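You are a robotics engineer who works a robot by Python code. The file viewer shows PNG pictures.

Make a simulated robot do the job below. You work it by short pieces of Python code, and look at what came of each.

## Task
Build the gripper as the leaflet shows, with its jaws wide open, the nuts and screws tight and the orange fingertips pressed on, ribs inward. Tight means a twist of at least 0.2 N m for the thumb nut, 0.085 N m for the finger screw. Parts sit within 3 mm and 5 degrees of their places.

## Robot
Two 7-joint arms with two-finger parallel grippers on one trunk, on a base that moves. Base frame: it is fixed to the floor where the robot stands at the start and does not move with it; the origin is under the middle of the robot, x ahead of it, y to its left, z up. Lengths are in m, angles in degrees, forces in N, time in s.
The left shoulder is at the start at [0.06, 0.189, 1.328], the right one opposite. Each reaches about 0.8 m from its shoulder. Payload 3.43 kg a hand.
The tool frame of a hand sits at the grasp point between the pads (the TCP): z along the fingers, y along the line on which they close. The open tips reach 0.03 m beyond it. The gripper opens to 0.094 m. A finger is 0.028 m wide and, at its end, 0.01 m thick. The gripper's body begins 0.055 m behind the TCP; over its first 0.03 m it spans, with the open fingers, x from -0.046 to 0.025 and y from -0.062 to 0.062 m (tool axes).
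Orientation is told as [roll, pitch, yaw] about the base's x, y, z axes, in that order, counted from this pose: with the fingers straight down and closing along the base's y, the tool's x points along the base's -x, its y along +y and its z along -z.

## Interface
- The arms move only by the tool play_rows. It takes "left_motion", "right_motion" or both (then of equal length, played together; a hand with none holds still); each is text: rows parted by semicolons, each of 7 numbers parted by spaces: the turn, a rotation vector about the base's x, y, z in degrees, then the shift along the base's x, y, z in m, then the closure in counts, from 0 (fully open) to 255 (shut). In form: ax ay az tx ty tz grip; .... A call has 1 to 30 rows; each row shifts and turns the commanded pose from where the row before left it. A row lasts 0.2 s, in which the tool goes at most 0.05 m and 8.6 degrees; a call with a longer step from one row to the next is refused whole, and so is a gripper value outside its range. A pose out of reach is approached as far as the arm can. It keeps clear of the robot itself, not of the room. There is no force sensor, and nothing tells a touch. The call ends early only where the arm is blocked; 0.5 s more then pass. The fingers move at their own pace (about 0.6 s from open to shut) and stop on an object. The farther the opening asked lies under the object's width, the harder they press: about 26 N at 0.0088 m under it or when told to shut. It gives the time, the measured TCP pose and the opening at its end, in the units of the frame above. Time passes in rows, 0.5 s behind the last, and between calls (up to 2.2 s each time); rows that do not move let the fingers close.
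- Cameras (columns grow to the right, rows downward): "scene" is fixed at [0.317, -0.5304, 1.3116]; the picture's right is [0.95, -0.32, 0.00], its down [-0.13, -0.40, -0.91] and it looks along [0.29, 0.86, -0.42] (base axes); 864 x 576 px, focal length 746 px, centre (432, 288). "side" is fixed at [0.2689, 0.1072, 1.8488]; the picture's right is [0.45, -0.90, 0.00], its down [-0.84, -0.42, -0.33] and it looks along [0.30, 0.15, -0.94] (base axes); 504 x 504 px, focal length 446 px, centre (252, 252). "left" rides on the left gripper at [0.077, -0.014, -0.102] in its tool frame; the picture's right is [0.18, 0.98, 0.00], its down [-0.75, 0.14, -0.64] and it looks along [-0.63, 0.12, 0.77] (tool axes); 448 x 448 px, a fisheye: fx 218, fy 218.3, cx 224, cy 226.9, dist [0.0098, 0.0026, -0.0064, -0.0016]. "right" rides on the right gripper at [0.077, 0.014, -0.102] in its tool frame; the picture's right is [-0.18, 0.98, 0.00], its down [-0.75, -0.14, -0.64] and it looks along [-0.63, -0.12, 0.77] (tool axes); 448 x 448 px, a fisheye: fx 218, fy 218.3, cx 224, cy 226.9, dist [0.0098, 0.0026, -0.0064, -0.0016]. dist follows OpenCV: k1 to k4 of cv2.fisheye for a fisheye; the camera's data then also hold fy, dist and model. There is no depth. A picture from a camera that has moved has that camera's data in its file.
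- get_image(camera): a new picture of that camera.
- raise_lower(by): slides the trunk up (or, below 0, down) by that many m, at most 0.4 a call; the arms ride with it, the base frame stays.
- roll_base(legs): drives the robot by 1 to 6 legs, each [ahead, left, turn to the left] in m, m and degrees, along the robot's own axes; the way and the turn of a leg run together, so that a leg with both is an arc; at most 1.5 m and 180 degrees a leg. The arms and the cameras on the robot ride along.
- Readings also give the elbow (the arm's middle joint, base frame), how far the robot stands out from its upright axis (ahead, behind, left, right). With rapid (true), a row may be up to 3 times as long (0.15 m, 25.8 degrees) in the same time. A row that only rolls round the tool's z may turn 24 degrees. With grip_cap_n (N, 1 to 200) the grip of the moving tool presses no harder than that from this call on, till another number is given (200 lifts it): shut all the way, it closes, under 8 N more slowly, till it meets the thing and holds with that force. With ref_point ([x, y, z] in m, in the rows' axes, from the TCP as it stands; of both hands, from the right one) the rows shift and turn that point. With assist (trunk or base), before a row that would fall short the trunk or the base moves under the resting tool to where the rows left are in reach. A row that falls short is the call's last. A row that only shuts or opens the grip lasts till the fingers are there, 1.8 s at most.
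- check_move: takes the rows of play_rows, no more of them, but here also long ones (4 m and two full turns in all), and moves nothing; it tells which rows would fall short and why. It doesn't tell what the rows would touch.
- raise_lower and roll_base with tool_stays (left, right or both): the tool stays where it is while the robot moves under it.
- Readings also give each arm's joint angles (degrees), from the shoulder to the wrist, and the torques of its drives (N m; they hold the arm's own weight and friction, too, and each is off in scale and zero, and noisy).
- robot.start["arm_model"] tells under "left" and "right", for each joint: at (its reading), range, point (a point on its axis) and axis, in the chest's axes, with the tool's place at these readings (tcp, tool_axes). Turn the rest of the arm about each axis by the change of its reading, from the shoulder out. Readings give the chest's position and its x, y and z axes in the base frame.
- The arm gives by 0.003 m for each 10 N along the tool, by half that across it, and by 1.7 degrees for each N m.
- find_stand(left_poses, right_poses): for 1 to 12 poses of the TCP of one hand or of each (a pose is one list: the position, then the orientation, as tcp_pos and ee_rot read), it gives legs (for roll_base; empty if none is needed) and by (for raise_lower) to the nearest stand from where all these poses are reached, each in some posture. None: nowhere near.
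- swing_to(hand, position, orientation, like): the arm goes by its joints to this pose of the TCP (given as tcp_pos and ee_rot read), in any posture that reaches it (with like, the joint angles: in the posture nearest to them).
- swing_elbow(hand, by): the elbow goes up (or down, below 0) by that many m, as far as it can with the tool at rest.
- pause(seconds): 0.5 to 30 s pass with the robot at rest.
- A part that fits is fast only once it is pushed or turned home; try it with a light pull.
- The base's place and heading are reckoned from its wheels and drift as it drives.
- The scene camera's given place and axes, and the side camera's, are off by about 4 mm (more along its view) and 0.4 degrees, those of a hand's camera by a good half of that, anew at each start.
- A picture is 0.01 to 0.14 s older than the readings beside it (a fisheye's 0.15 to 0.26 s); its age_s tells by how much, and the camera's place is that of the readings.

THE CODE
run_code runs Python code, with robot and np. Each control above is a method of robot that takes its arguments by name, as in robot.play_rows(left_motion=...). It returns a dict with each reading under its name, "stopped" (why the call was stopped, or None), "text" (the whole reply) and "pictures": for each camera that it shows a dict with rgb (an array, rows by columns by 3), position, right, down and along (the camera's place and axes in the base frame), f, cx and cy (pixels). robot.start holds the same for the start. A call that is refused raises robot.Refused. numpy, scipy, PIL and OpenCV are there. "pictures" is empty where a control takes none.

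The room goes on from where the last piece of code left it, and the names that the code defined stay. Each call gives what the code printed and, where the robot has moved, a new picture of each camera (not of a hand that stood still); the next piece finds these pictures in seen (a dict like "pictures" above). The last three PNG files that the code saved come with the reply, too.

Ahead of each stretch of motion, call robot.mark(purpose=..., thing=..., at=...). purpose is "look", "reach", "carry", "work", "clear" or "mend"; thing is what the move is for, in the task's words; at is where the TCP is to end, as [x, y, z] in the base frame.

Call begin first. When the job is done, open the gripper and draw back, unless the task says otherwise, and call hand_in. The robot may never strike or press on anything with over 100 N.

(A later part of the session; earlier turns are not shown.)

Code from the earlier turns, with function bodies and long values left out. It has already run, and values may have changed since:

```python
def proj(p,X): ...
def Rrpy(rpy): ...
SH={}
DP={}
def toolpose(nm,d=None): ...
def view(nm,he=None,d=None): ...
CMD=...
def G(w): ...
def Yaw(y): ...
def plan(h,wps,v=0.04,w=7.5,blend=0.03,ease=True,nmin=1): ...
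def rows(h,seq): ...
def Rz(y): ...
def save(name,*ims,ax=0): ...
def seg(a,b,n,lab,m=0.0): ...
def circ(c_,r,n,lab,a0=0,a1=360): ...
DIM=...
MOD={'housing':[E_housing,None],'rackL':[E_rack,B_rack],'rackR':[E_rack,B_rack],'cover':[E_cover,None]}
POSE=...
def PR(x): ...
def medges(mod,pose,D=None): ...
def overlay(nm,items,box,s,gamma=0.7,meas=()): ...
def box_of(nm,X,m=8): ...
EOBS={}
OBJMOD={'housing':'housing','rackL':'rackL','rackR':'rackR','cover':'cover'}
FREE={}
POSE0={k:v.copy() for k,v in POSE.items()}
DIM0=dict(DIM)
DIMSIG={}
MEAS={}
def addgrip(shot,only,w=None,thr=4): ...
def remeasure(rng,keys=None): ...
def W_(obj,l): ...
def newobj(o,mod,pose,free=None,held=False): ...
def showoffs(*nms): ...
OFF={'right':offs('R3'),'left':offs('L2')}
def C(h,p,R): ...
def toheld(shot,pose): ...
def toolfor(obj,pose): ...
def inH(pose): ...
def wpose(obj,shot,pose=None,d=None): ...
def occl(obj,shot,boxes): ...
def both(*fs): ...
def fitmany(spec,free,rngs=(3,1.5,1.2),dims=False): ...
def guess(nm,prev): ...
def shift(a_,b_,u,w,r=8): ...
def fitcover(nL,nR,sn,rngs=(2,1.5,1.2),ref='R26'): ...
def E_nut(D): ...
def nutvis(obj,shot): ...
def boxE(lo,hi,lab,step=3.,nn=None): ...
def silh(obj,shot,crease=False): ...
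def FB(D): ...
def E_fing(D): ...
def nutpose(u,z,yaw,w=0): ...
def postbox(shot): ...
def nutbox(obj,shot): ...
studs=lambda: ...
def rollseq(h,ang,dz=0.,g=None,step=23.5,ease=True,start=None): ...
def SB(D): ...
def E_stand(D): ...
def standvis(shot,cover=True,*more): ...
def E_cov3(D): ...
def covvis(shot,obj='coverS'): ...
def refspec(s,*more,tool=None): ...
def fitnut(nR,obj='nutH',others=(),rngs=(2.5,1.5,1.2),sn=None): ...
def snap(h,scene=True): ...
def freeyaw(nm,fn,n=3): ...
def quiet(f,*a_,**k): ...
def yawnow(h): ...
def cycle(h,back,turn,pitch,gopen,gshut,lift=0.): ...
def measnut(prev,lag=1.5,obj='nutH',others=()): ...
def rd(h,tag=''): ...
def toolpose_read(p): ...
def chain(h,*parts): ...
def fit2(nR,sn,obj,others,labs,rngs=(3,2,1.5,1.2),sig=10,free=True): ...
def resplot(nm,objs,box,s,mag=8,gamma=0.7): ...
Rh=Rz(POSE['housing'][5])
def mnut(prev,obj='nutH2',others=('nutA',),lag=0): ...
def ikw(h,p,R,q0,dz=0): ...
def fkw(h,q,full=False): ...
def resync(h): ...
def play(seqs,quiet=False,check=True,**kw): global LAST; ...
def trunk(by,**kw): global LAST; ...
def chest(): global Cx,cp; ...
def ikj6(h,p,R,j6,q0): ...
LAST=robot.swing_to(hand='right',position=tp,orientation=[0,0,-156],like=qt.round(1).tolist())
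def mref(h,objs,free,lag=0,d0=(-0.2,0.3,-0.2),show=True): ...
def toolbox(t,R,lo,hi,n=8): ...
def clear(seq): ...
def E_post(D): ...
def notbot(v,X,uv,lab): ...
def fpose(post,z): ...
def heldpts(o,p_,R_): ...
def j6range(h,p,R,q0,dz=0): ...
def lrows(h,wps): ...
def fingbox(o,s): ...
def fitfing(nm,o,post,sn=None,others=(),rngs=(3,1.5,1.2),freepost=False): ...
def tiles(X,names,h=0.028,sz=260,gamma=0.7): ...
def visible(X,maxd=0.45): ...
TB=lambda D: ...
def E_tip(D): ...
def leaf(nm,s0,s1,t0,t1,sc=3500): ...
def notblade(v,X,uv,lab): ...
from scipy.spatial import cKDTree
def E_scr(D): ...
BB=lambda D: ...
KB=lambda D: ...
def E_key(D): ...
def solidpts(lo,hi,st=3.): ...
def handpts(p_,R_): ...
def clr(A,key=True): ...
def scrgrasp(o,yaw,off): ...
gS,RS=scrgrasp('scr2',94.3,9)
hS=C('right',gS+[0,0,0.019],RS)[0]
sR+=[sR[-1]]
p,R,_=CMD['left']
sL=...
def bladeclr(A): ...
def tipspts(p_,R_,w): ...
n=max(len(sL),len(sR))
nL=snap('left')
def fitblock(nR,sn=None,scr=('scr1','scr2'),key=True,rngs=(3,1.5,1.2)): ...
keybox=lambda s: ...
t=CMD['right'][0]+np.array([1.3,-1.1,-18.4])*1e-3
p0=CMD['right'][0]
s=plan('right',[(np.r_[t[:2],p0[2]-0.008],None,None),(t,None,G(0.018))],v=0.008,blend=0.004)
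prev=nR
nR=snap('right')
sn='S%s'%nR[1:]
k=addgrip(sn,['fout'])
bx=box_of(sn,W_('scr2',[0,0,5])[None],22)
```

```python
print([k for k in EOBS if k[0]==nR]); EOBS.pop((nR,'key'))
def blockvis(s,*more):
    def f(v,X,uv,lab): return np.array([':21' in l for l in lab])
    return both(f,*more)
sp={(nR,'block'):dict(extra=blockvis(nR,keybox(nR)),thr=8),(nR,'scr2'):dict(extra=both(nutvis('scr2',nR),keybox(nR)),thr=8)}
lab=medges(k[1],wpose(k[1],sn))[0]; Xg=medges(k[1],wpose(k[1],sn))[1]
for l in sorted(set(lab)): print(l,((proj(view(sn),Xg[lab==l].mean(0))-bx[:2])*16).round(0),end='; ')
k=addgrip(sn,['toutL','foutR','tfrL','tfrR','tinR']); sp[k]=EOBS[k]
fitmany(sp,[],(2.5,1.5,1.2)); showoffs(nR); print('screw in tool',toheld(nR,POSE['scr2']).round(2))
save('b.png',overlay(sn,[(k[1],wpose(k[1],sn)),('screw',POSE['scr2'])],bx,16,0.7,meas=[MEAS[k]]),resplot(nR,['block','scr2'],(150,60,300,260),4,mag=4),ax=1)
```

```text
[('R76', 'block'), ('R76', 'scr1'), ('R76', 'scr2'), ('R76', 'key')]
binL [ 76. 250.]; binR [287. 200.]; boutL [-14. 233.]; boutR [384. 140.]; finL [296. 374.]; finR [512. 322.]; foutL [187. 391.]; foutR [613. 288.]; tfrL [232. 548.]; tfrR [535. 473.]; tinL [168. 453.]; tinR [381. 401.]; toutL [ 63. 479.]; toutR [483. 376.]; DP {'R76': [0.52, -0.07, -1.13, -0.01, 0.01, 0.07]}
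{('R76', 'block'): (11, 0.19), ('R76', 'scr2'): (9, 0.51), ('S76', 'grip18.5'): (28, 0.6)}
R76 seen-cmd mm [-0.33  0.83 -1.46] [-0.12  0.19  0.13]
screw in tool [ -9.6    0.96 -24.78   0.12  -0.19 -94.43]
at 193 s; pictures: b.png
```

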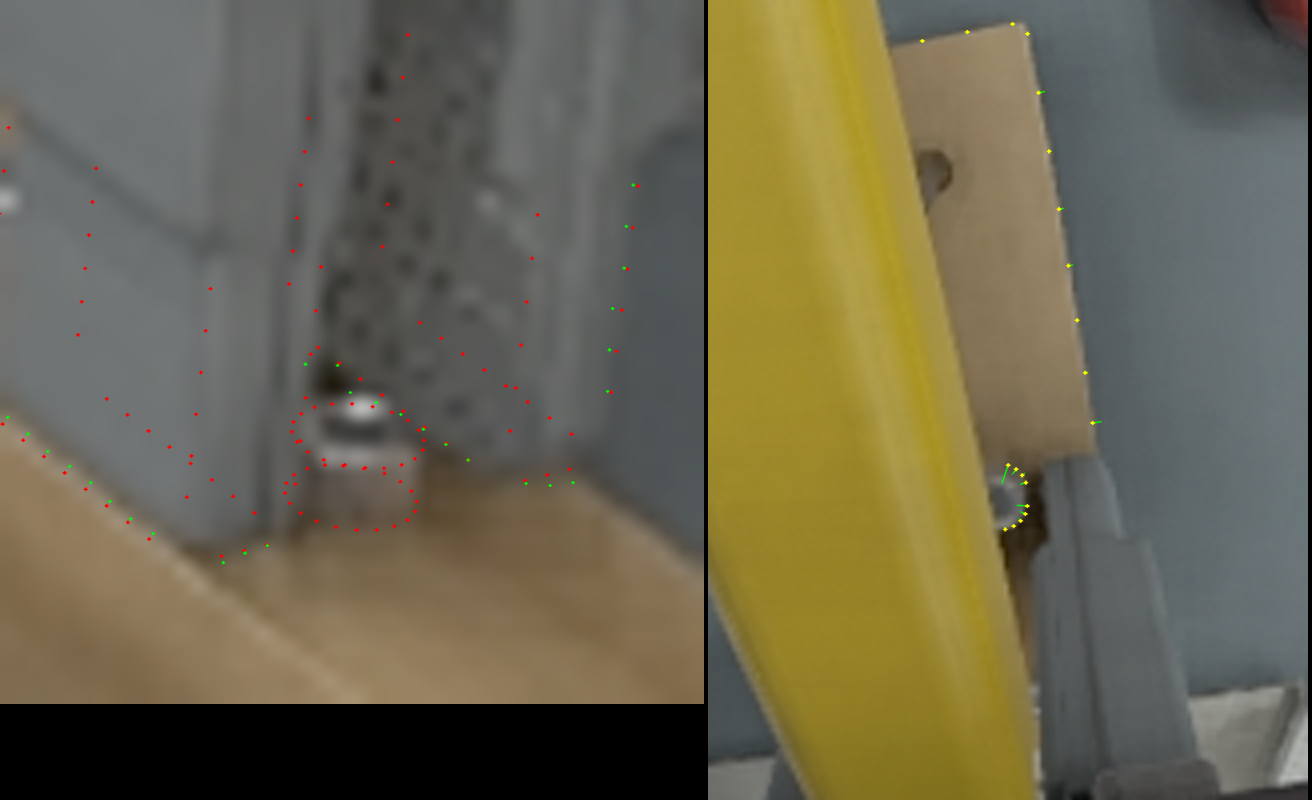

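```python
p=CMD['right'][0]+Rz(94.3)@np.array([-0.7,1.0,0])*1e-3; R=CMD['right'][1]
robot.mark(purpose='carry',thing='finger screw',at=(p+[0,0,0.04]).tolist())
play({'right':[(p,R,G(0.016)),(p,R,G(0.016)),(p,R,255)]}); 
print(LAST['right_opening'])
if 0.007<LAST['right_opening']<0.0115:
    s=plan('right',[(p+[0,0,0.04],None,None)],v=0.01); play({'right':s+[s[-1]]})
prev=nR; nR=snap('right'); sn='S%s'%nR[1:]; toolpose(nR); DP[nR]=DP[prev].copy()
t,R=toolpose(nR); bx=box_of(sn,(t-[0,0.009,0.035])[None],26)
save('b.png',overlay(sn,[],bx,14,0.7),overlay(nR,[],(170,130,280,240),6,0.7),ax=1)
```

```text
right t 194.4 cmd [0.8036 0.1644 0.8643] [-0.   0.  94.3] | read-cmd mm [ 0.1  0.1 -0.1] fk-cmd [-0.8 -0.1  0.4] rot [-0.29 -0.12  0.1 ] open 0.009 
   q [4.1, 57.9, 35.1, 46.9, -0.4, 39.8, -85.9] tq [0.69, -14.33, -7.03, -4.17, 0.01, -0.08, -0.04] chest [0.2174, 0.268, 1.2129] stopped None
0.009
right t 195.9 cmd [0.8036 0.1644 0.9043] [-0.   0.  94.3] | read-cmd mm [0.8 1.4 0.1] fk-cmd [-1.  -0.4 -1. ] rot [-0.11  0.19  0.1 ] open 0.009 
   q [4.2, 51.8, 35.3, 50.4, -0.1, 42.7, -86.2] tq [1.04, -15.3, -8.41, -5.31, -0.08, -0.06, -0.05] chest [0.2176, 0.268, 1.2129] stopped None
at 196 s; pictures: scene, right, side, b.png
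```

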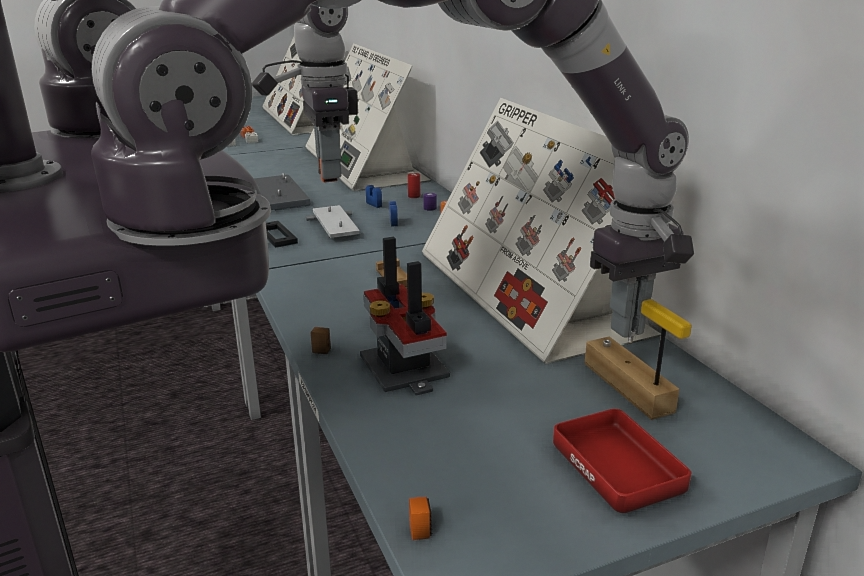

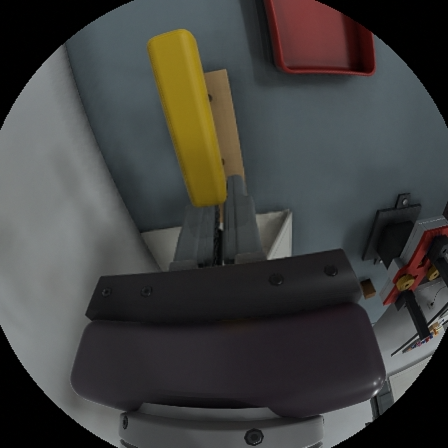

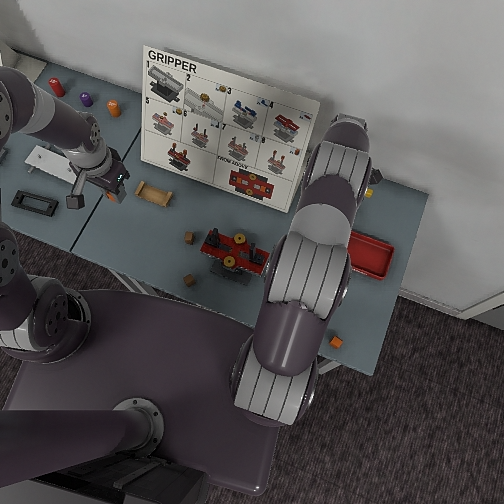

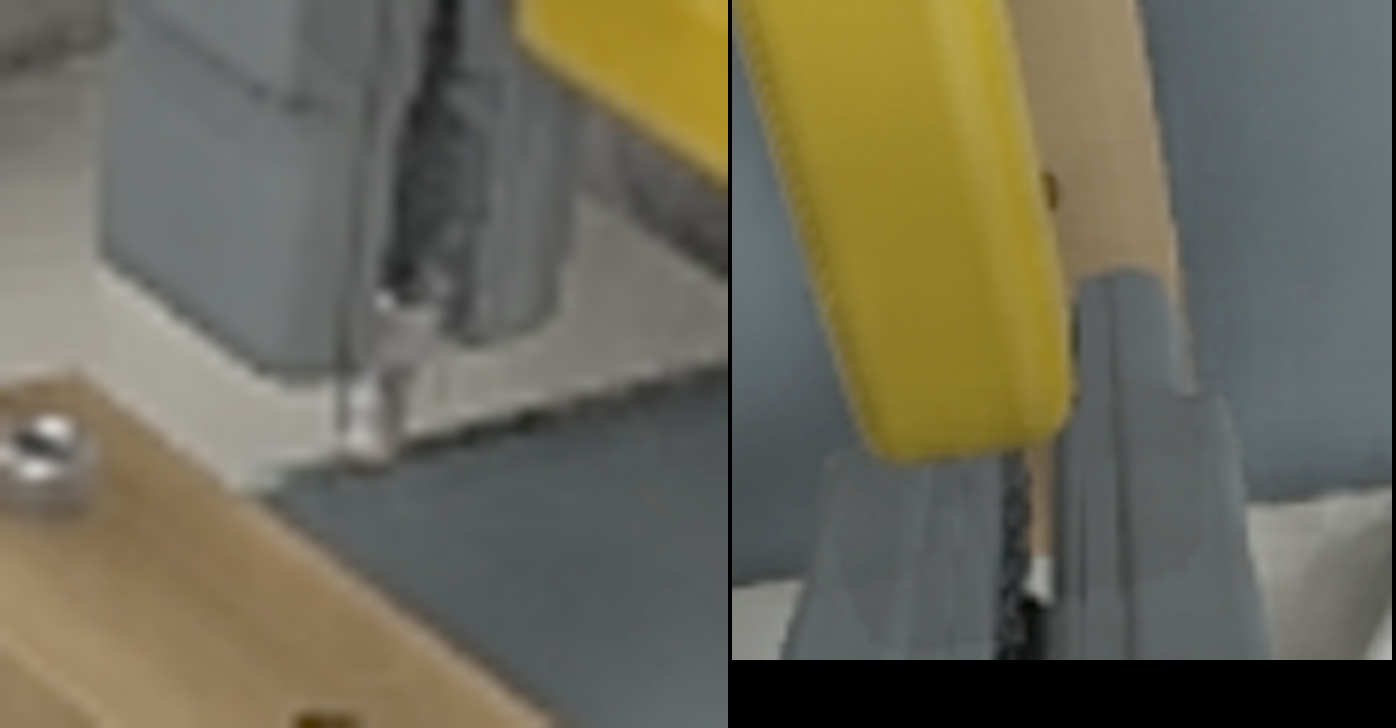

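```python
for k_,v in dict(s_L=10.,s_s=3.).items(): DIM[k_]=v; DIM0[k_]=v; DIMSIG[k_]=1.5
newobj('scrH','screw',[-9,0,-24.8,0,0,-94.3],free=[1,0.3,0.7,1,3,0],held=True)
POSE['scrH'][5]=0; POSE0['scrH'][5]=0
OFF['right']=(np.array([-0.7,-0.3,-0.8])*1e-3,np.eye(3))
def scrtarget(f,z,yaw): x=np.r_[W_(f,[0,0,z])*1e3,0,0,yaw]; return x
hp,RP=C('right',*toolfor('scrH',scrtarget('fingLS',16+4,94.3))); print(hp)
p=CMD['right'][0]
s=plan('right',[(p+[-0.03,0.004,0.045],None,None),([0.68,0.29,0.985],None,None),(hp+[0.03,0.007,0.022],None,None),(hp+[0,0.001,0.008],None,None),(hp,None,None)],v=0.03,blend=0.025); s+=[s[-1]]
print(len(s),np.array([clr(handpts(*x[:2])) for x in s]).min(0),np.array([bladeclr(np.r_[handpts(*x[:2]),tipspts(*x[:2],9)]) for x in s]).min(0))
robot.mark(purpose='carry',thing='finger screw',at=hp.tolist())
play({'right':s})
nR=snap('right'); sn='S%s'%nR[1:]
def fitasm(nm,sn=None,extra={},free=(),rngs=(3,1.5,1.2),masks=(),tips=()):
    SH[nm]['sig']=1.5
    fb=[fingbox(x,nm) for x in('fingLS','fingRS')]
    sp=refspec(nm,nutbox('nutA',nm),nutbox('nutB',nm),*fb,*masks)
    for n_ in('nutA','nutB'): sp[(nm,n_)]=dict(extra=both(nutvis(n_,nm),*fb,*masks))
    for i,f in enumerate(('fingLS','fingRS')): sp[(nm,f)]=dict(extra=both(silh(f,nm),fb[1-i],*masks),thr=6)
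    sp.update(extra); fitmany(sp,list(free),rngs); showoffs(nm); return sp
toolpose(nR); DP[nR]=np.zeros(6)
sp=fitasm(nR); X=wpose('scrH',nR); print('screw in H',inH(X).round(2),'hole',inH(POSE['fingLS']).round(2))
save('a.png',resplot(nR,[k[1] for k in sp if k[0]==nR],(150,20,320,240),5,mag=4,gamma=0.6))
save('b.png',overlay(sn,[('screw',X),('finger',POSE['fingLS'])],box_of(sn,X[:3][None]*1e-3,28),14,0.6),overlay(nR,[('screw',X)],(195,155,255,215),10,0.6),ax=1)
```

```text
[0.5497 0.3618 0.9463]
16 [35.5 14.1] [ 5.1 71.6]
right t 199.9 cmd [0.5497 0.3618 0.9463] [-0.   0.  94.3] | read-cmd mm [-0.4 -0.6 -1.6] fk-cmd [-0.1 -2.6 -0.3] rot [-0.21  0.18  0.  ] open 0.009 
   q [-36.2, 18.2, 53.0, 84.3, 0.3, 24.8, -46.1] tq [1.26, -10.13, -7.27, -4.16, -0.13, -0.05, -0.04] chest [0.2181, 0.2673, 1.2133] stopped None
DP {'R78': [-1.48, 2.17, -0.42, 0.03, 0.18, 0.09]}
{('R78', 'coverS'): (70, 0.25), ('R78', 'stand'): (7, 0.41), ('R78', 'nutA'): (31, 0.17), ('R78', 'nutB'): (28, 0.35), ('R78', 'fingLS'): (36, 0.37), ('R78', 'fingRS'): (27, 0.45)}
R78 seen-cmd mm [-1.5   0.62 -1.28] [-0.12  0.45  0.09]
screw in H [ 0.28 60.77 43.5   0.46  0.08 90.12] hole [ 1.22 59.94 23.96  0.31 -0.06 -0.2 ]
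at 200 s; pictures: scene, right, side, a.png, b.png
```

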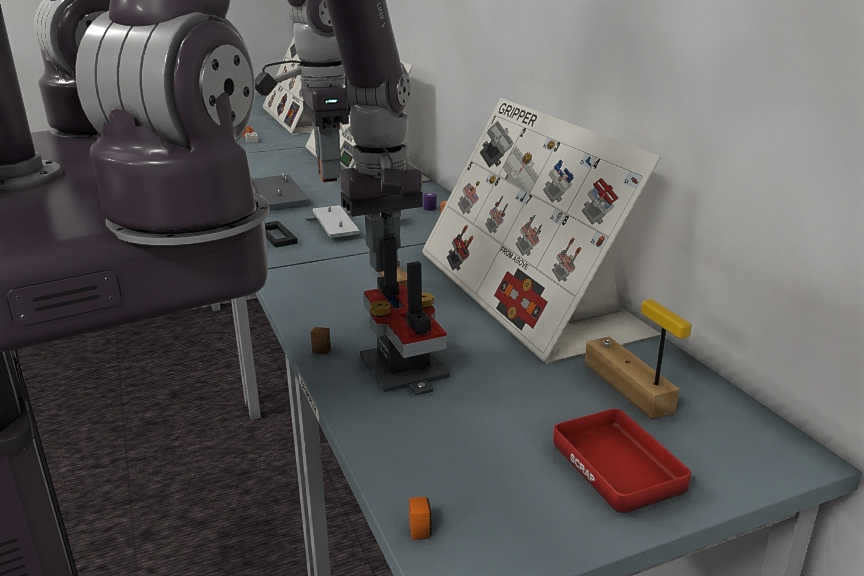

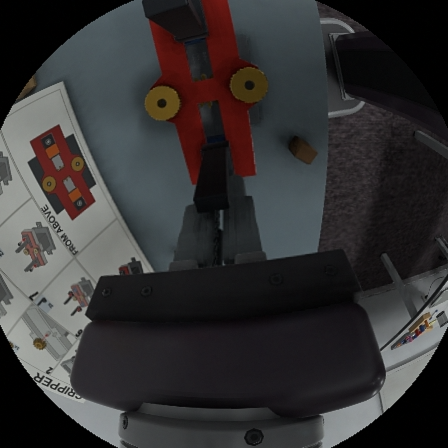

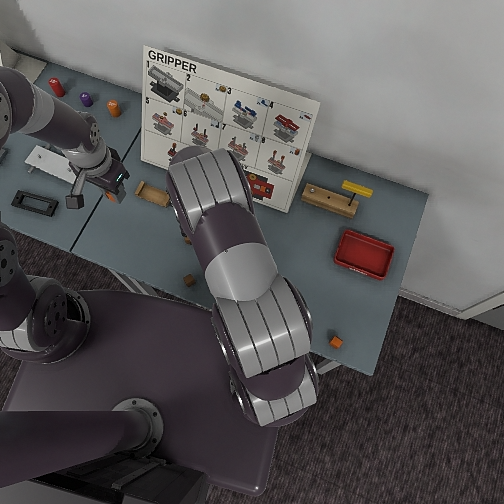

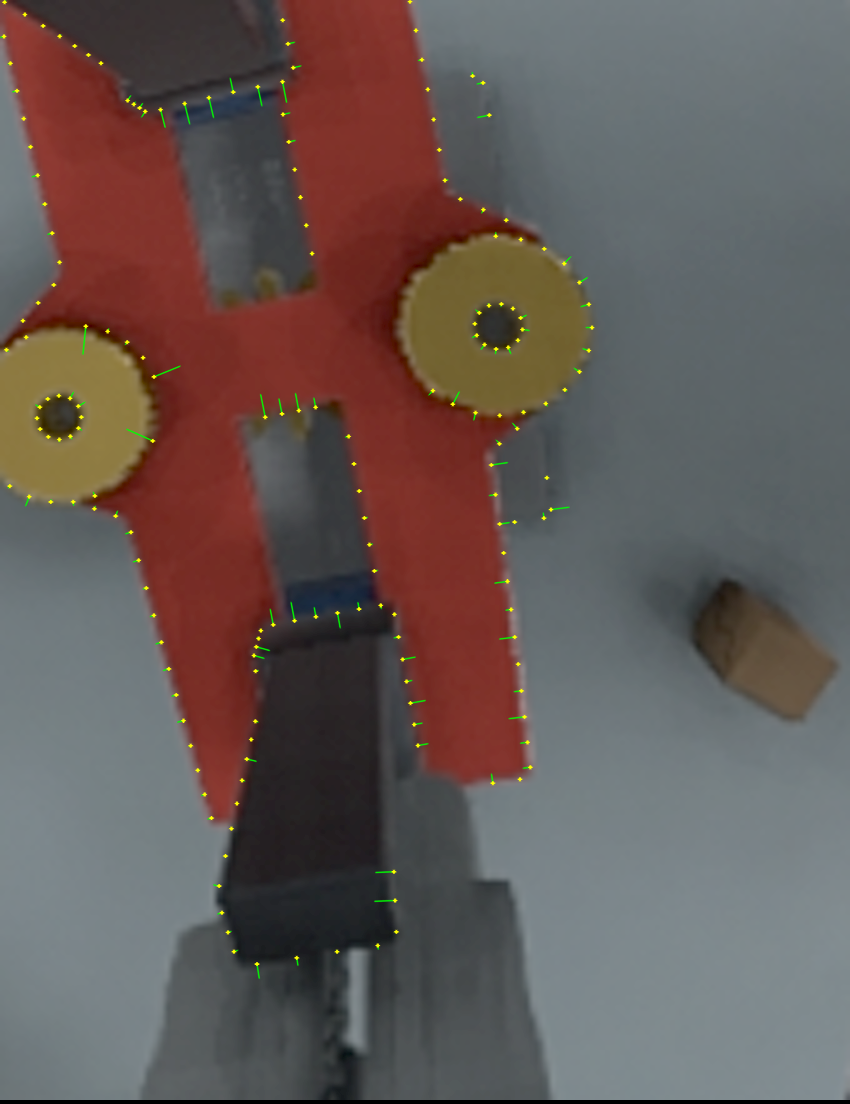

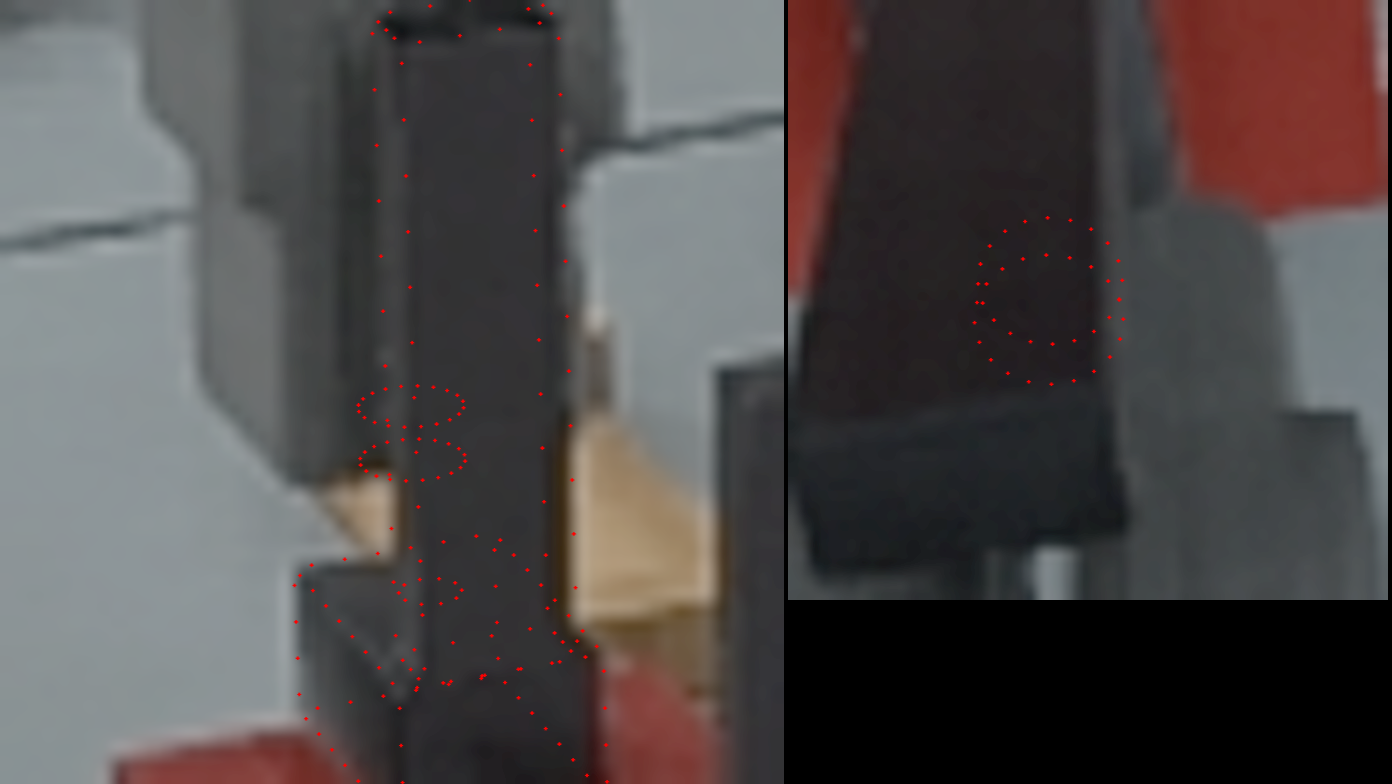

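```python
def vlines(r,z0,z1,n,lab,st=6): return [seg([r*np.cos(a),r*np.sin(a),z0],[r*np.cos(a),r*np.sin(a),z1],n,lab) for a in np.radians(np.arange(0,360,st))]
def E_scr2(D): return E_scr(D)+vlines(D['s_s'],-D['s_h']-2.5,-D['s_h']-D['s_L']+0.7,5,'shank')+vlines(D['s_r'],-1,-D['s_h']+0.3,3,'hside')+[circ([0,0,-D['s_h']-D['s_L']],D['s_s']-0.3,16,'end')]
MOD['screw2']=[E_scr2,None]; OBJMOD['scrH']='screw2'
def cylvis(obj,shot,labs=('shank','end','top','bot','hside')):
    def f(v,X,uv,lab):
        c_=wpose(obj,shot); R=PR(c_); L=(X*1e3-c_[:3])@R; o=R.T@(v['position']*1e3-c_[:3]); rad=L[:,:2]/np.linalg.norm(L[:,:2],axis=1)[:,None]
        d=o-L; dh=d[:,:2]/np.linalg.norm(d[:,:2],axis=1)[:,None]; k=(rad*dh).sum(1)
        ok=(np.isin(lab,['shank','hside','shaft'])&(np.abs(k)<=0.0524))|((lab=='top')&(k<-0.05))|(np.isin(lab,['bot','end'])&(k>0.15))
        s_=(-DIM['s_h']-L[:,2])/d[:,2]; Q=L+d*s_[:,None]
        ok&=~(np.isin(lab,['shank','end'])&(np.hypot(Q[:,0],Q[:,1])<DIM['s_r']+0.5))
        return ok&np.isin(lab,labs)
    return f
s7='R77'; DP[s7]=DP['R76'].copy(); SH[s7]['sig']=1.5
sp={(s7,'block'):dict(extra=blockvis(s7,keybox(s7)),thr=8)}
k=addgrip('S77',['toutL','foutR','tfrL','tfrR','boutL']); sp[k]=EOBS[k]
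fitmany(sp,[],(2.5,1.5,1.2)); showoffs(s7)
X=wpose('scrH',s7); bx=box_of('S77',X[:3][None]*1e-3-[0,0,0.005],18)
lab,Xs,_=medges('screw2',X); v=view('S77'); m=cylvis('scrH','S77')(v,Xs,None,lab)
i1=overlay('S77',[(k[1],wpose(k[1],'S77')),Xs[m]],bx,20,0.9)
nL=snap('left',scene=False); toolpose(nL); DP[nL]=np.zeros(6)
X=wpose('scrH',nR); lab,Xs,_=medges('screw2',X); m=cylvis('scrH',nR)(view(nL),Xs,None,lab)
save('a.png',i1); save('b.png',overlay(nL,[],(10,110,110,200),12,0.5))
```

```text
DP {'R77': [-0.54, -0.12, -0.74, 0.02, 0.02, -0.03]}
{('S77', 'grip9.0'): (26, 0.19), ('R77', 'block'): (13, 0.08)}
R77 seen-cmd mm [-0.53  0.38 -1.72] [-0.06  0.28  0.01]
at 200 s; pictures: a.png, b.png
```

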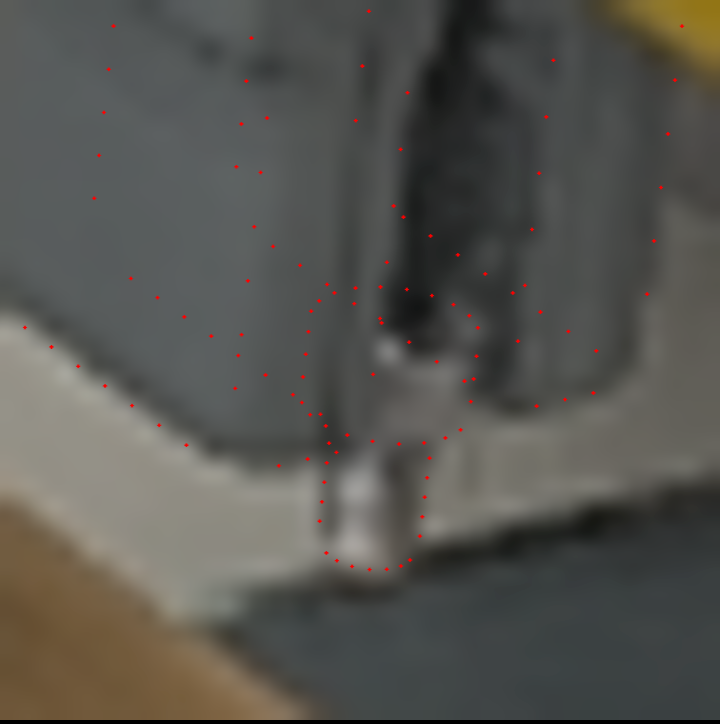

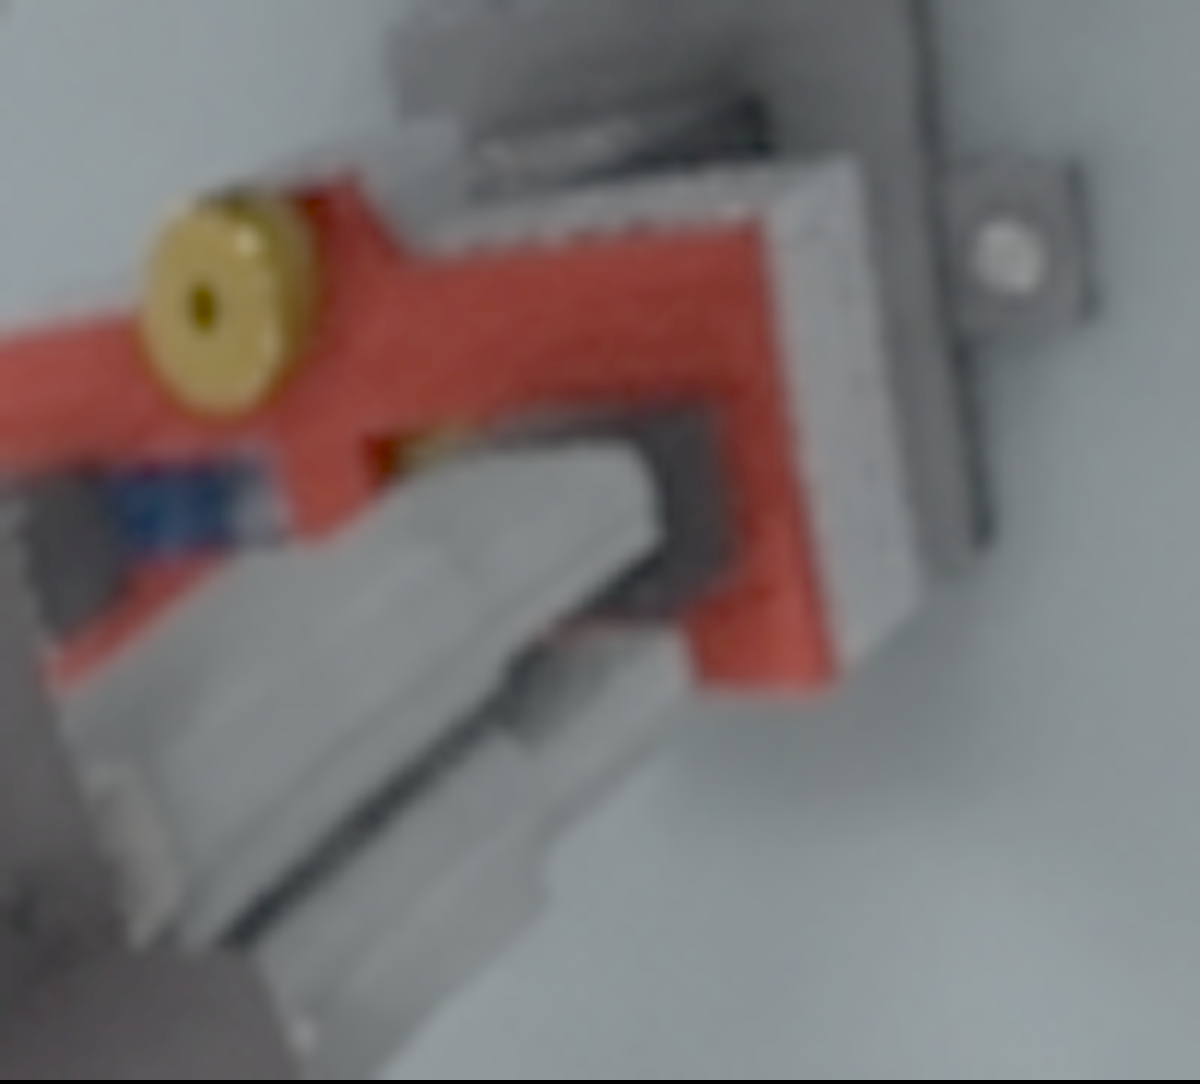

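```python
for f in('fingLS','fingRS'): POSE0[f]=POSE[f].copy(); FREE[f]=[0.6,0.6,0.3,0.4,0.4,0.5]
SH['S75'].pop('with',None)
ex={}
for i,f in enumerate(('fingLS','fingRS')):
    o=('fingRS','fingLS')[i]; ex[('S75',f)]=dict(extra=both(silh(f,'S75'),fingbox(o,'S75'),nutbox('nutB','S75')),thr=8,nogrip=True)
ex[('S75','coverS')]=dict(extra=both(covvis('S75'),fingbox('fingLS','S75'),fingbox('fingRS','S75'),nutbox('nutA','S75'),nutbox('nutB','S75')),thr=8,nogrip=True)
toolpose('L74'); DP['L74']=np.zeros(6); quiet(fitasm,'L74')
for k,o in list(EOBS.items()):
    if k[0]=='L74': ex[k]=o
sp=fitasm(nR,extra=ex,free=['fingLS','fingRS'],rngs=(1.5,1.2))
for f in('fingLS','fingRS'): print(f,inH(POSE[f]).round(2))
X=wpose('scrH',nR); end=X[:3]+PR(X)@[0,0,-16]; print('shank end in H',inH(np.r_[end,0,0,0])[:3].round(2))
```

```text
DP {'L74': [-0.82, 0.68, 0.52, -0.0, -0.02, -0.27], 'R78': [-1.58, 2.11, -0.29, 0.08, 0.13, 0.11]}
fingLS [549.44 352.47 900.46   0.08   0.14   4.26] sd [0.11 0.15 0.15 0.17 0.12 0.36]
fingRS [ 557.29  232.66  900.49    0.16   -0.22 -175.82] sd [0.1  0.15 0.15 0.21 0.13 0.38]
{('R78', 'coverS'): (70, 0.26), ('R78', 'stand'): (7, 0.33), ('R78', 'nutA'): (30, 0.16), ('R78', 'nutB'): (28, 0.32), ('R78', 'fingLS'): (36, 0.34), ('R78', 'fingRS'): (27, 0.47), ('L74', 'coverS'): (78, 0.33), ('L74', 'stand'): (52, 0.43), ('L74', 'nutA'): (11, 0.18), ('L74', 'nutB'): (31, 0.3), ('L74', 'fingLS'): (67, 0.35), ('L74', 'fingRS'): (21, 0.22), ('S75', 'fingLS'): (51, 0.2), ('S75', 'fingRS'): (68, 0.36), ('S75', 'coverS'): (86, 0.23)}
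R78 seen-cmd mm [-1.6   0.56 -1.15] [-0.07  0.4   0.11]
fingLS [ 0.93 59.8  23.7   0.08  0.14 -0.01]
fingRS [ -0.17 -60.26  23.73   0.16  -0.22 179.91]
shank end in H [ 0.08 60.72 27.62]
at 200 s; pictures: none, as the robot has not moved
```

```python
p=CMD['right'][0]+Rh@np.array([0.95,-1.1,-2.2])*1e-3; R=CMD['right'][1]
robot.mark(purpose='carry',thing='finger screw',at=(p-[0,0,0.008]).tolist())
play({'right':[(p+[0,0,0.001],R,255),(p,R,255),(p,R,255)]})
def mscr(prev,f,o='scrH'):
    global nR,sn
    nR=snap('right'); sn='S%s'%nR[1:]; toolpose(nR); DP[nR]=DP[prev].copy(); quiet(fitasm,nR); showoffs(nR)
    X=wpose(o,nR); end=X[:3]+PR(X)@[0,0,-16]; e=PR(POSE['housing']).T@(end-POSE[f][:3]); print('shank end from hole (u,w,z)',e.round(2),'head top H z %.2f'%inH(X)[2]); return e
e=mscr(nR,'fingLS')
```

```text
right t 200.8 cmd [0.5507 0.3608 0.9441] [-0.   0.  94.3] | read-cmd mm [-0.2 -0.5  0.2] fk-cmd [ 0.6 -1.8  0.4] rot [-0.22  0.28  0.2 ] open 0.009 
   q [-36.0, 18.6, 53.0, 84.0, 0.2, 24.6, -46.3] tq [0.75, -10.38, -7.22, -3.91, -0.01, -0.15, -0.07] chest [0.218, 0.2672, 1.2134] stopped None
R80 seen-cmd mm [-0.43 -1.28 -0.6 ] [-0.08  0.4   0.1 ]
shank end from hole (u,w,z) [ 1.13 -2.1   2.26] head top H z 41.97
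at 201 s; pictures: scene, side
```

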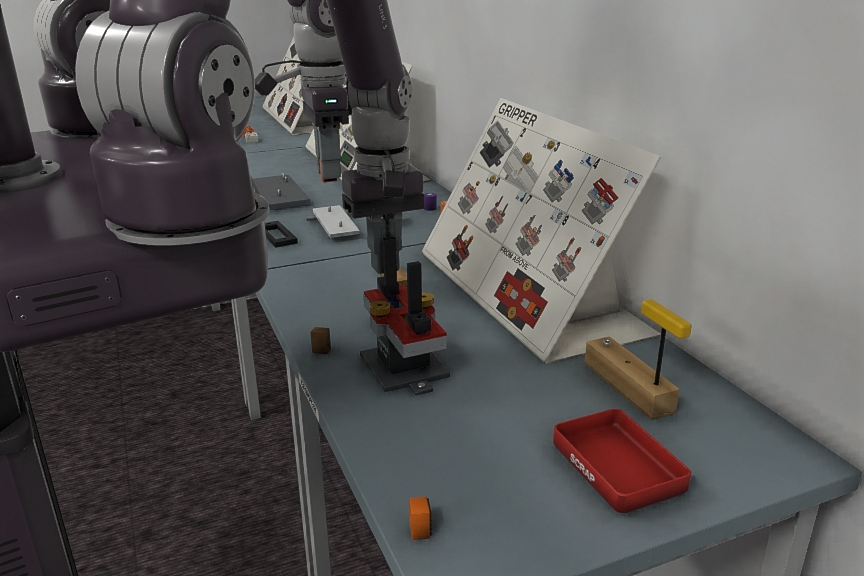

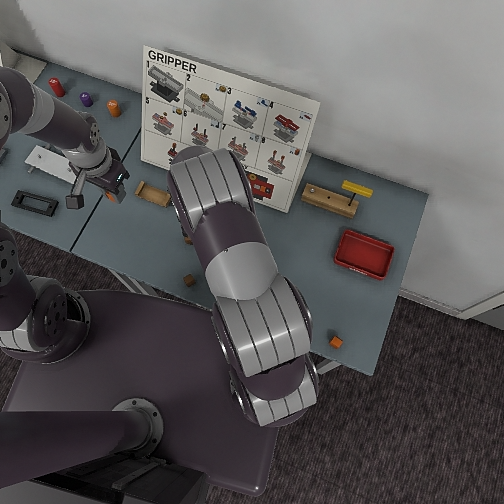

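```python
print(DP[nR].round(2),SH[nR]['age_s'],SH['R78']['age_s'])
nL2=snap('left',scene=False)
for a,b,pts_ in (('S78',sn,[(372,250),(372,268),(345,212),(418,205)]),(nL,nL2,[(60,148),(63,153),(30,162)])):
    for u,w in pts_: print(a,b,(u,w),shift(a,b,u,w,r=5))
t0,_=toolpose('R78'); t1,_=toolpose(nR); print('moved mm',((t1-t0)*1e3).round(2))
tip=np.array([0,0,-0.025])
print('scene px',proj(view(sn),t1+tip)-proj(view(sn),t0+tip),'left px',proj(view(nL),t1+tip)-proj(view(nL),t0+tip), 'ref',shift(nL,nL2,28,135,r=6))
k=addgrip(sn,['fout']); EOBS.pop(k); X=wpose('scrH',nR)
save('b.png',overlay(sn,[(k[1],wpose(k[1],sn)),('finger',POSE['fingLS'])],box_of(sn,X[:3][None]*1e-3,24),14,0.6),resplot(nR,['coverS','nutA','nutB','fingLS'],(140,60,290,230),4,mag=4,gamma=0.6),ax=1)
```

```text
[-0.33 -0.25 -0.2   0.06  0.17 -0.02] 0.203 0.2
S78 S80 (372, 250) [0.86 0.31]
S78 S80 (372, 268) [1.48 1.84]
S78 S80 (345, 212) [1.43 1.82]
S78 S80 (418, 205) [1.43 1.86]
L79 L81 (60, 148) [-0.88  1.04]
L79 L81 (63, 153) [-0.9   1.04]
L79 L81 (30, 162) [-0.32  0.94]
moved mm [ 2.2  -2.87 -1.65]
scene px [2.212  1.7169] left px [-0.6195  0.9711] ref [-0.02 -0.05]
at 201 s; pictures: b.png
```

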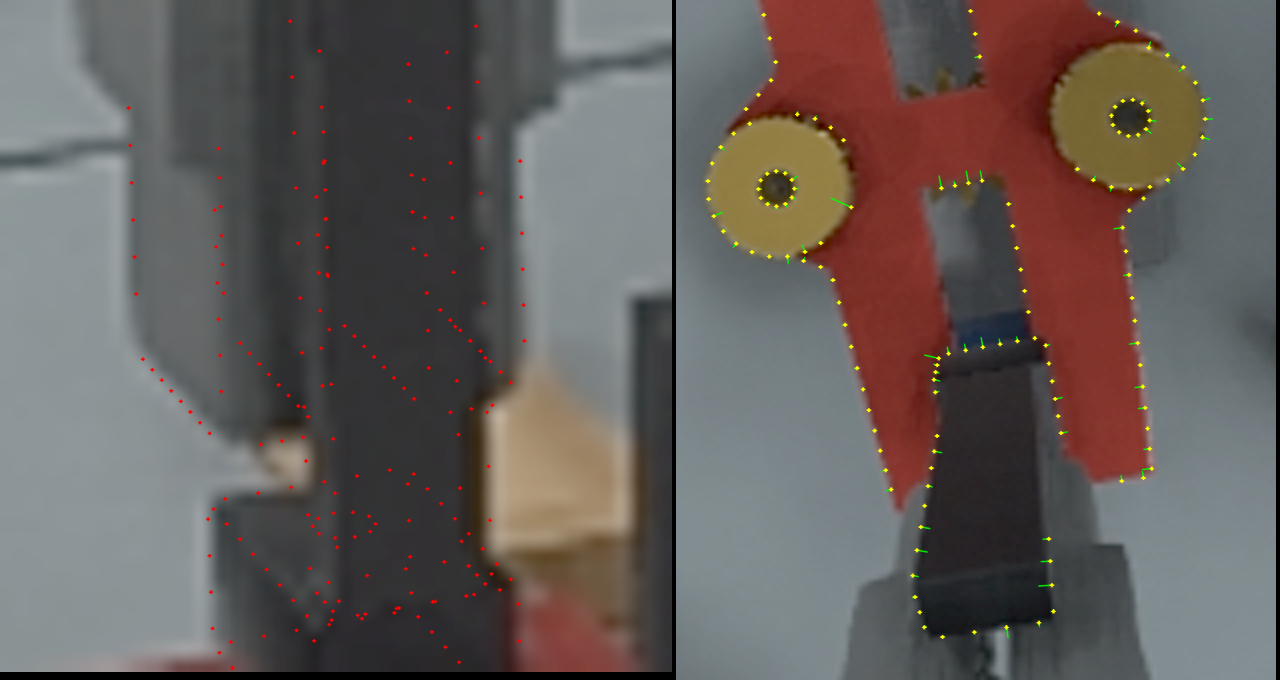

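```python
p=CMD['right'][0]+Rh@np.array([-1.1,2.05,-0.6])*1e-3; R=CMD['right'][1]
play({'right':[(p,R,255)]*3})
e=mscr(nR,'fingLS'); print(DP[nR].round(2))
def scenechk(labs,rng=2):
    k=addgrip(sn,labs); remeasure(rng,[k]); m=MEAS[k]; P=proj(view(sn),medges(k[1],wpose(k[1],sn))[1][m['idx']]); r=((m['uv']-P)*m['n']).sum(1); EOBS.pop(k)
    print({l:(np.median(r[m['lab']==l][:,None]*m['n'][m['lab']==l],0)).round(2).tolist() for l in sorted(set(m['lab']))})
scenechk(['boutL','foutR','toutL'])
```

```text
right t 201.5 cmd [0.5495 0.3627 0.9435] [-0.   0.  94.3] | read-cmd mm [ 0.5 -0.1  1.1] fk-cmd [ 0.4 -2.4  0.9] rot [-0.12  0.29  0.2 ] open 0.009 
   q [-36.3, 18.6, 53.0, 84.0, 0.2, 24.6, -46.0] tq [1.29, -10.47, -7.28, -3.93, 0.01, -0.09, -0.11] chest [0.218, 0.2673, 1.2134] stopped None
R82 seen-cmd mm [-0.45 -1.05 -0.19] [0.01 0.39 0.2 ]
shank end from hole (u,w,z) [0.05 0.23 2.06] head top H z 41.76
[-0.55  0.13 -0.64  0.1   0.17  0.06]
{np.str_('boutL'): [-0.13, 0.01], np.str_('foutR'): [0.14, -0.0], np.str_('toutL'): [0.43, -0.39]}
at 202 s; pictures: scene, side
```

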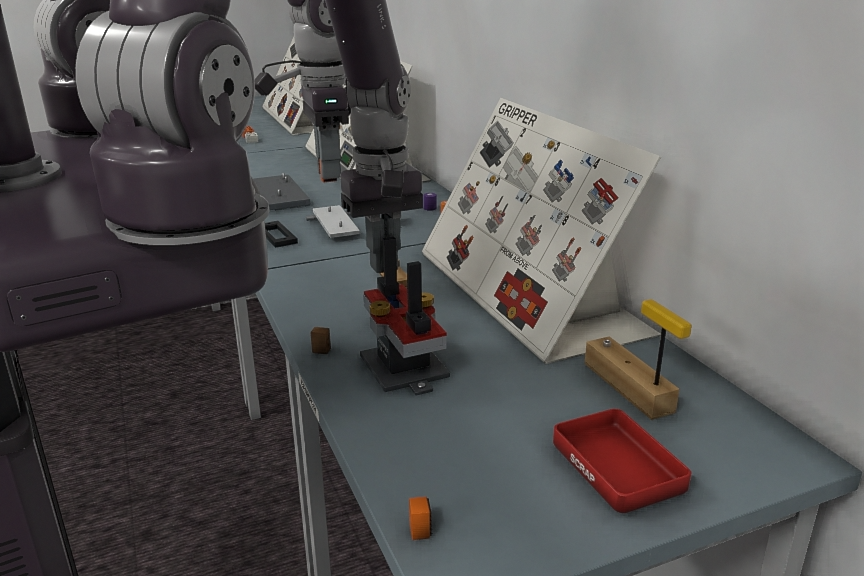

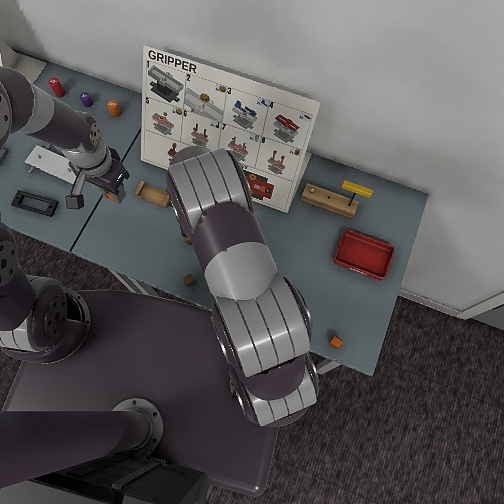

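```python
p=CMD['right'][0]+Rh@np.array([0,-0.1,-5])*1e-3
s=plan('right',[(p,None,None)],v=0.0025); play({'right':s+[s[-1]]})
e=mscr(nR,'fingLS'); scenechk(['boutL','foutR','toutL'])
```

```text
right t 202.8 cmd [0.5495 0.3626 0.9385] [-0.   0.  94.3] | read-cmd mm [-0.9  0.5  0.2] fk-cmd [ 1.  -1.8  0.2] rot [-0.22  0.28  0.2 ] open 0.009 
   q [-36.3, 19.7, 53.1, 83.3, 0.2, 24.2, -46.0] tq [0.81, -11.08, -7.17, -3.84, -0.11, -0.25, -0.02] chest [0.2181, 0.2672, 1.2133] stopped None
R83 seen-cmd mm [-0.66 -0.86 -0.05] [-0.08  0.41  0.15]
shank end from hole (u,w,z) [-0.17  0.27 -2.79] head top H z 36.92
{np.str_('boutL'): [-0.06, 0.0], np.str_('foutR'): [0.2, -0.0], np.str_('toutL'): [0.61, -0.54]}
at 203 s; pictures: scene, right, side
```

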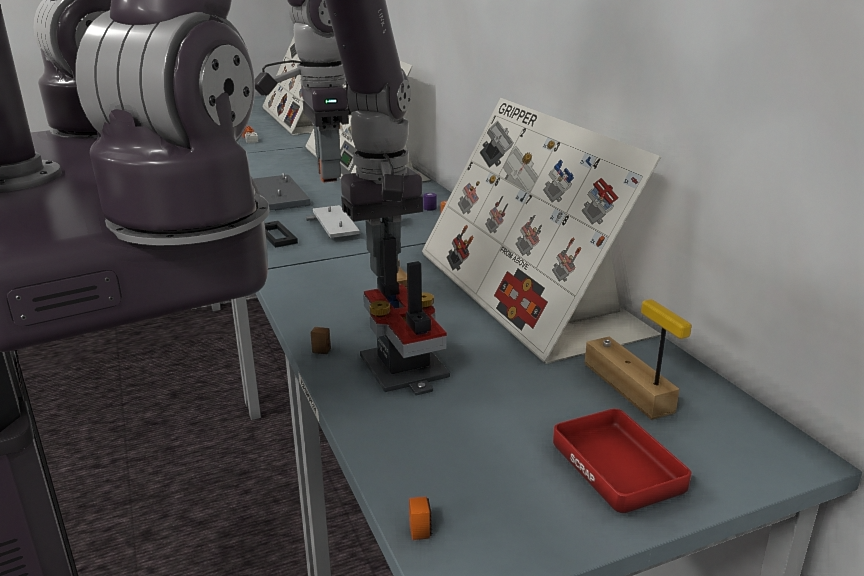

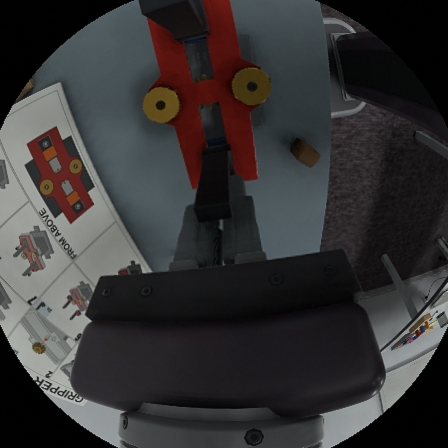

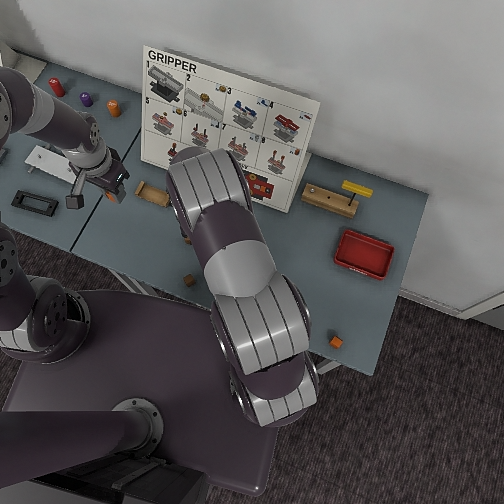

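```python
p=CMD['right'][0]+Rh@np.array([0,0,-5.2])*1e-3
s=plan('right',[(p,None,None)],v=0.0025); play({'right':s+[s[-1]]})
e=mscr(nR,'fingLS'); scenechk(['boutL','foutR','toutL'])
```

```text
right t 204.1 cmd [0.5495 0.3626 0.9333] [-0.   0.  94.3] | read-cmd mm [ 0.5 -1.6  2.1] fk-cmd [-1.6 -1.9  2.4] rot [-0.43  0.37 -0.  ] open 0.009 
   q [-36.4, 20.2, 53.2, 83.0, -0.2, 24.0, -45.5] tq [0.33, -10.14, -6.95, -4.1, 0.12, -0.72, -0.04] chest [0.2155, 0.2671, 1.213] stopped None
R84 seen-cmd mm [-0.56 -0.93  1.8 ] [-0.23  0.28  0.1 ]
shank end from hole (u,w,z) [ 0.01  0.08 -6.11] head top H z 33.60
{np.str_('boutL'): [-0.3, 0.01], np.str_('foutR'): [-0.75, 0.02], np.str_('toutL'): [0.47, -0.42]}
at 204 s; pictures: scene, side
```

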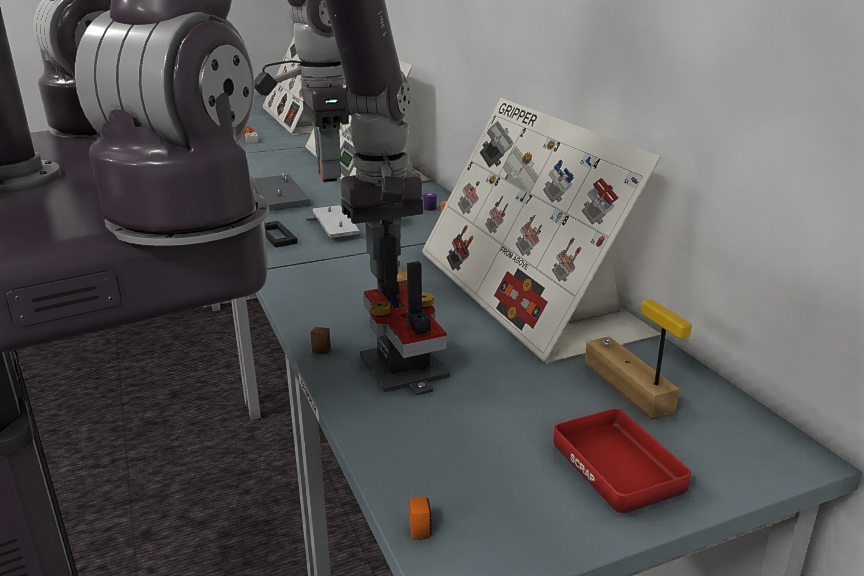

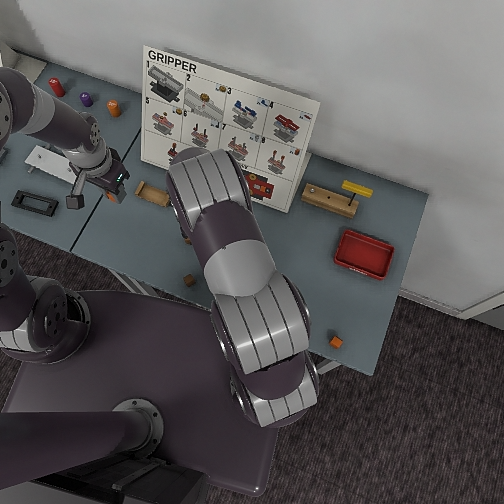

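```python
for y in(-60,-66,-70,-74):
    g_,R_=scrgrasp('scr1',y,8.7); print(y,[clr(handpts(g_+[0,0,z],R_)) for z in(0,0.01,0.02,0.04,0.06,0.09)])
OFF['right']=(np.array([-0.5,0.3,-1.5])*1e-3,np.eye(3))
gS,RS=scrgrasp('scr1',-68,8.7); hS=C('right',gS+[0,0,0.016],RS)[0]
p,R,_=CMD['right']
sR=chain('right',lambda:[(p+[0,0,0.002],R,G(0.02))],lambda:plan('right',[(p+[0,0.001,0.022],None,G(0.02)),(p+[0.04,0.0,0.06],Yaw(85),None),([0.69,0.25,0.99],Yaw(0),None),(hS+[-0.035,-0.006,0.055],Yaw(-58),None),(hS+[-0.004,0,0.012],RS,None),(hS,RS,None)],v=0.03,w=8.2,blend=0.02)); sR+=[sR[-1]]*2
print(len(sR)); print(np.array([clr(handpts(*x[:2])) for x in sR]).T,np.array([bladeclr(np.r_[handpts(*x[:2]),tipspts(*x[:2],20)]) for x in sR]).min(0))
print(robot.check_move(right_motion=rows('right',sR[:30])[0])['text'])
```

```text
-60 [(np.float64(7.3), np.float64(8.4)), (np.float64(5.0), np.float64(8.4)), (np.float64(4.9), np.float64(14.0)), (np.float64(4.8), np.float64(32.0)), (np.float64(7.1), np.float64(32.0)), (np.float64(15.1), np.float64(36.3))]
-66 [(np.float64(11.7), np.float64(7.8)), (np.float64(9.9), np.float64(7.9)), (np.float64(8.9), np.float64(13.6)), (np.float64(8.9), np.float64(32.2)), (np.float64(10.6), np.float64(34.1)), (np.float64(15.4), np.float64(38.2))]
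-70 [(np.float64(9.8), np.float64(7.8)), (np.float64(13.0), np.float64(7.9)), (np.float64(11.8), np.float64(13.6)), (np.float64(11.8), np.float64(32.2)), (np.float64(12.4), np.float64(35.9)), (np.float64(16.8), np.float64(39.8))]
-74 [(np.float64(6.1), np.float64(8.1)), (np.float64(11.1), np.float64(8.2)), (np.float64(15.0), np.float64(13.8)), (np.float64(14.8), np.float64(32.2)), (np.float64(15.0), np.float64(37.5)), (np.float64(18.8), np.float64(41.3))]
28
[[187.4 193.8 189.8 182.3 173.8 164.8 157.3 150.3 143.8 137.8 132.2 127.  122.1 117.4 108.6  95.7  81.6  67.4  53.9  44.3  40.8  32.8  25.7  11.4
   10.4  10.8  10.8  10.8]
 [290.1 295.1 292.3 285.2 273.4 258.2 245.4 233.2 221.6 208.8 193.7 179.2 165.4 152.1 138.9 126.  112.9 100.   87.6  75.8  63.5  49.3  40.4  32.4
   17.5  11.4  11.4  11.4]] [ 6.  65.2]
every row is in reach
at 204 s; pictures: scene, side
```

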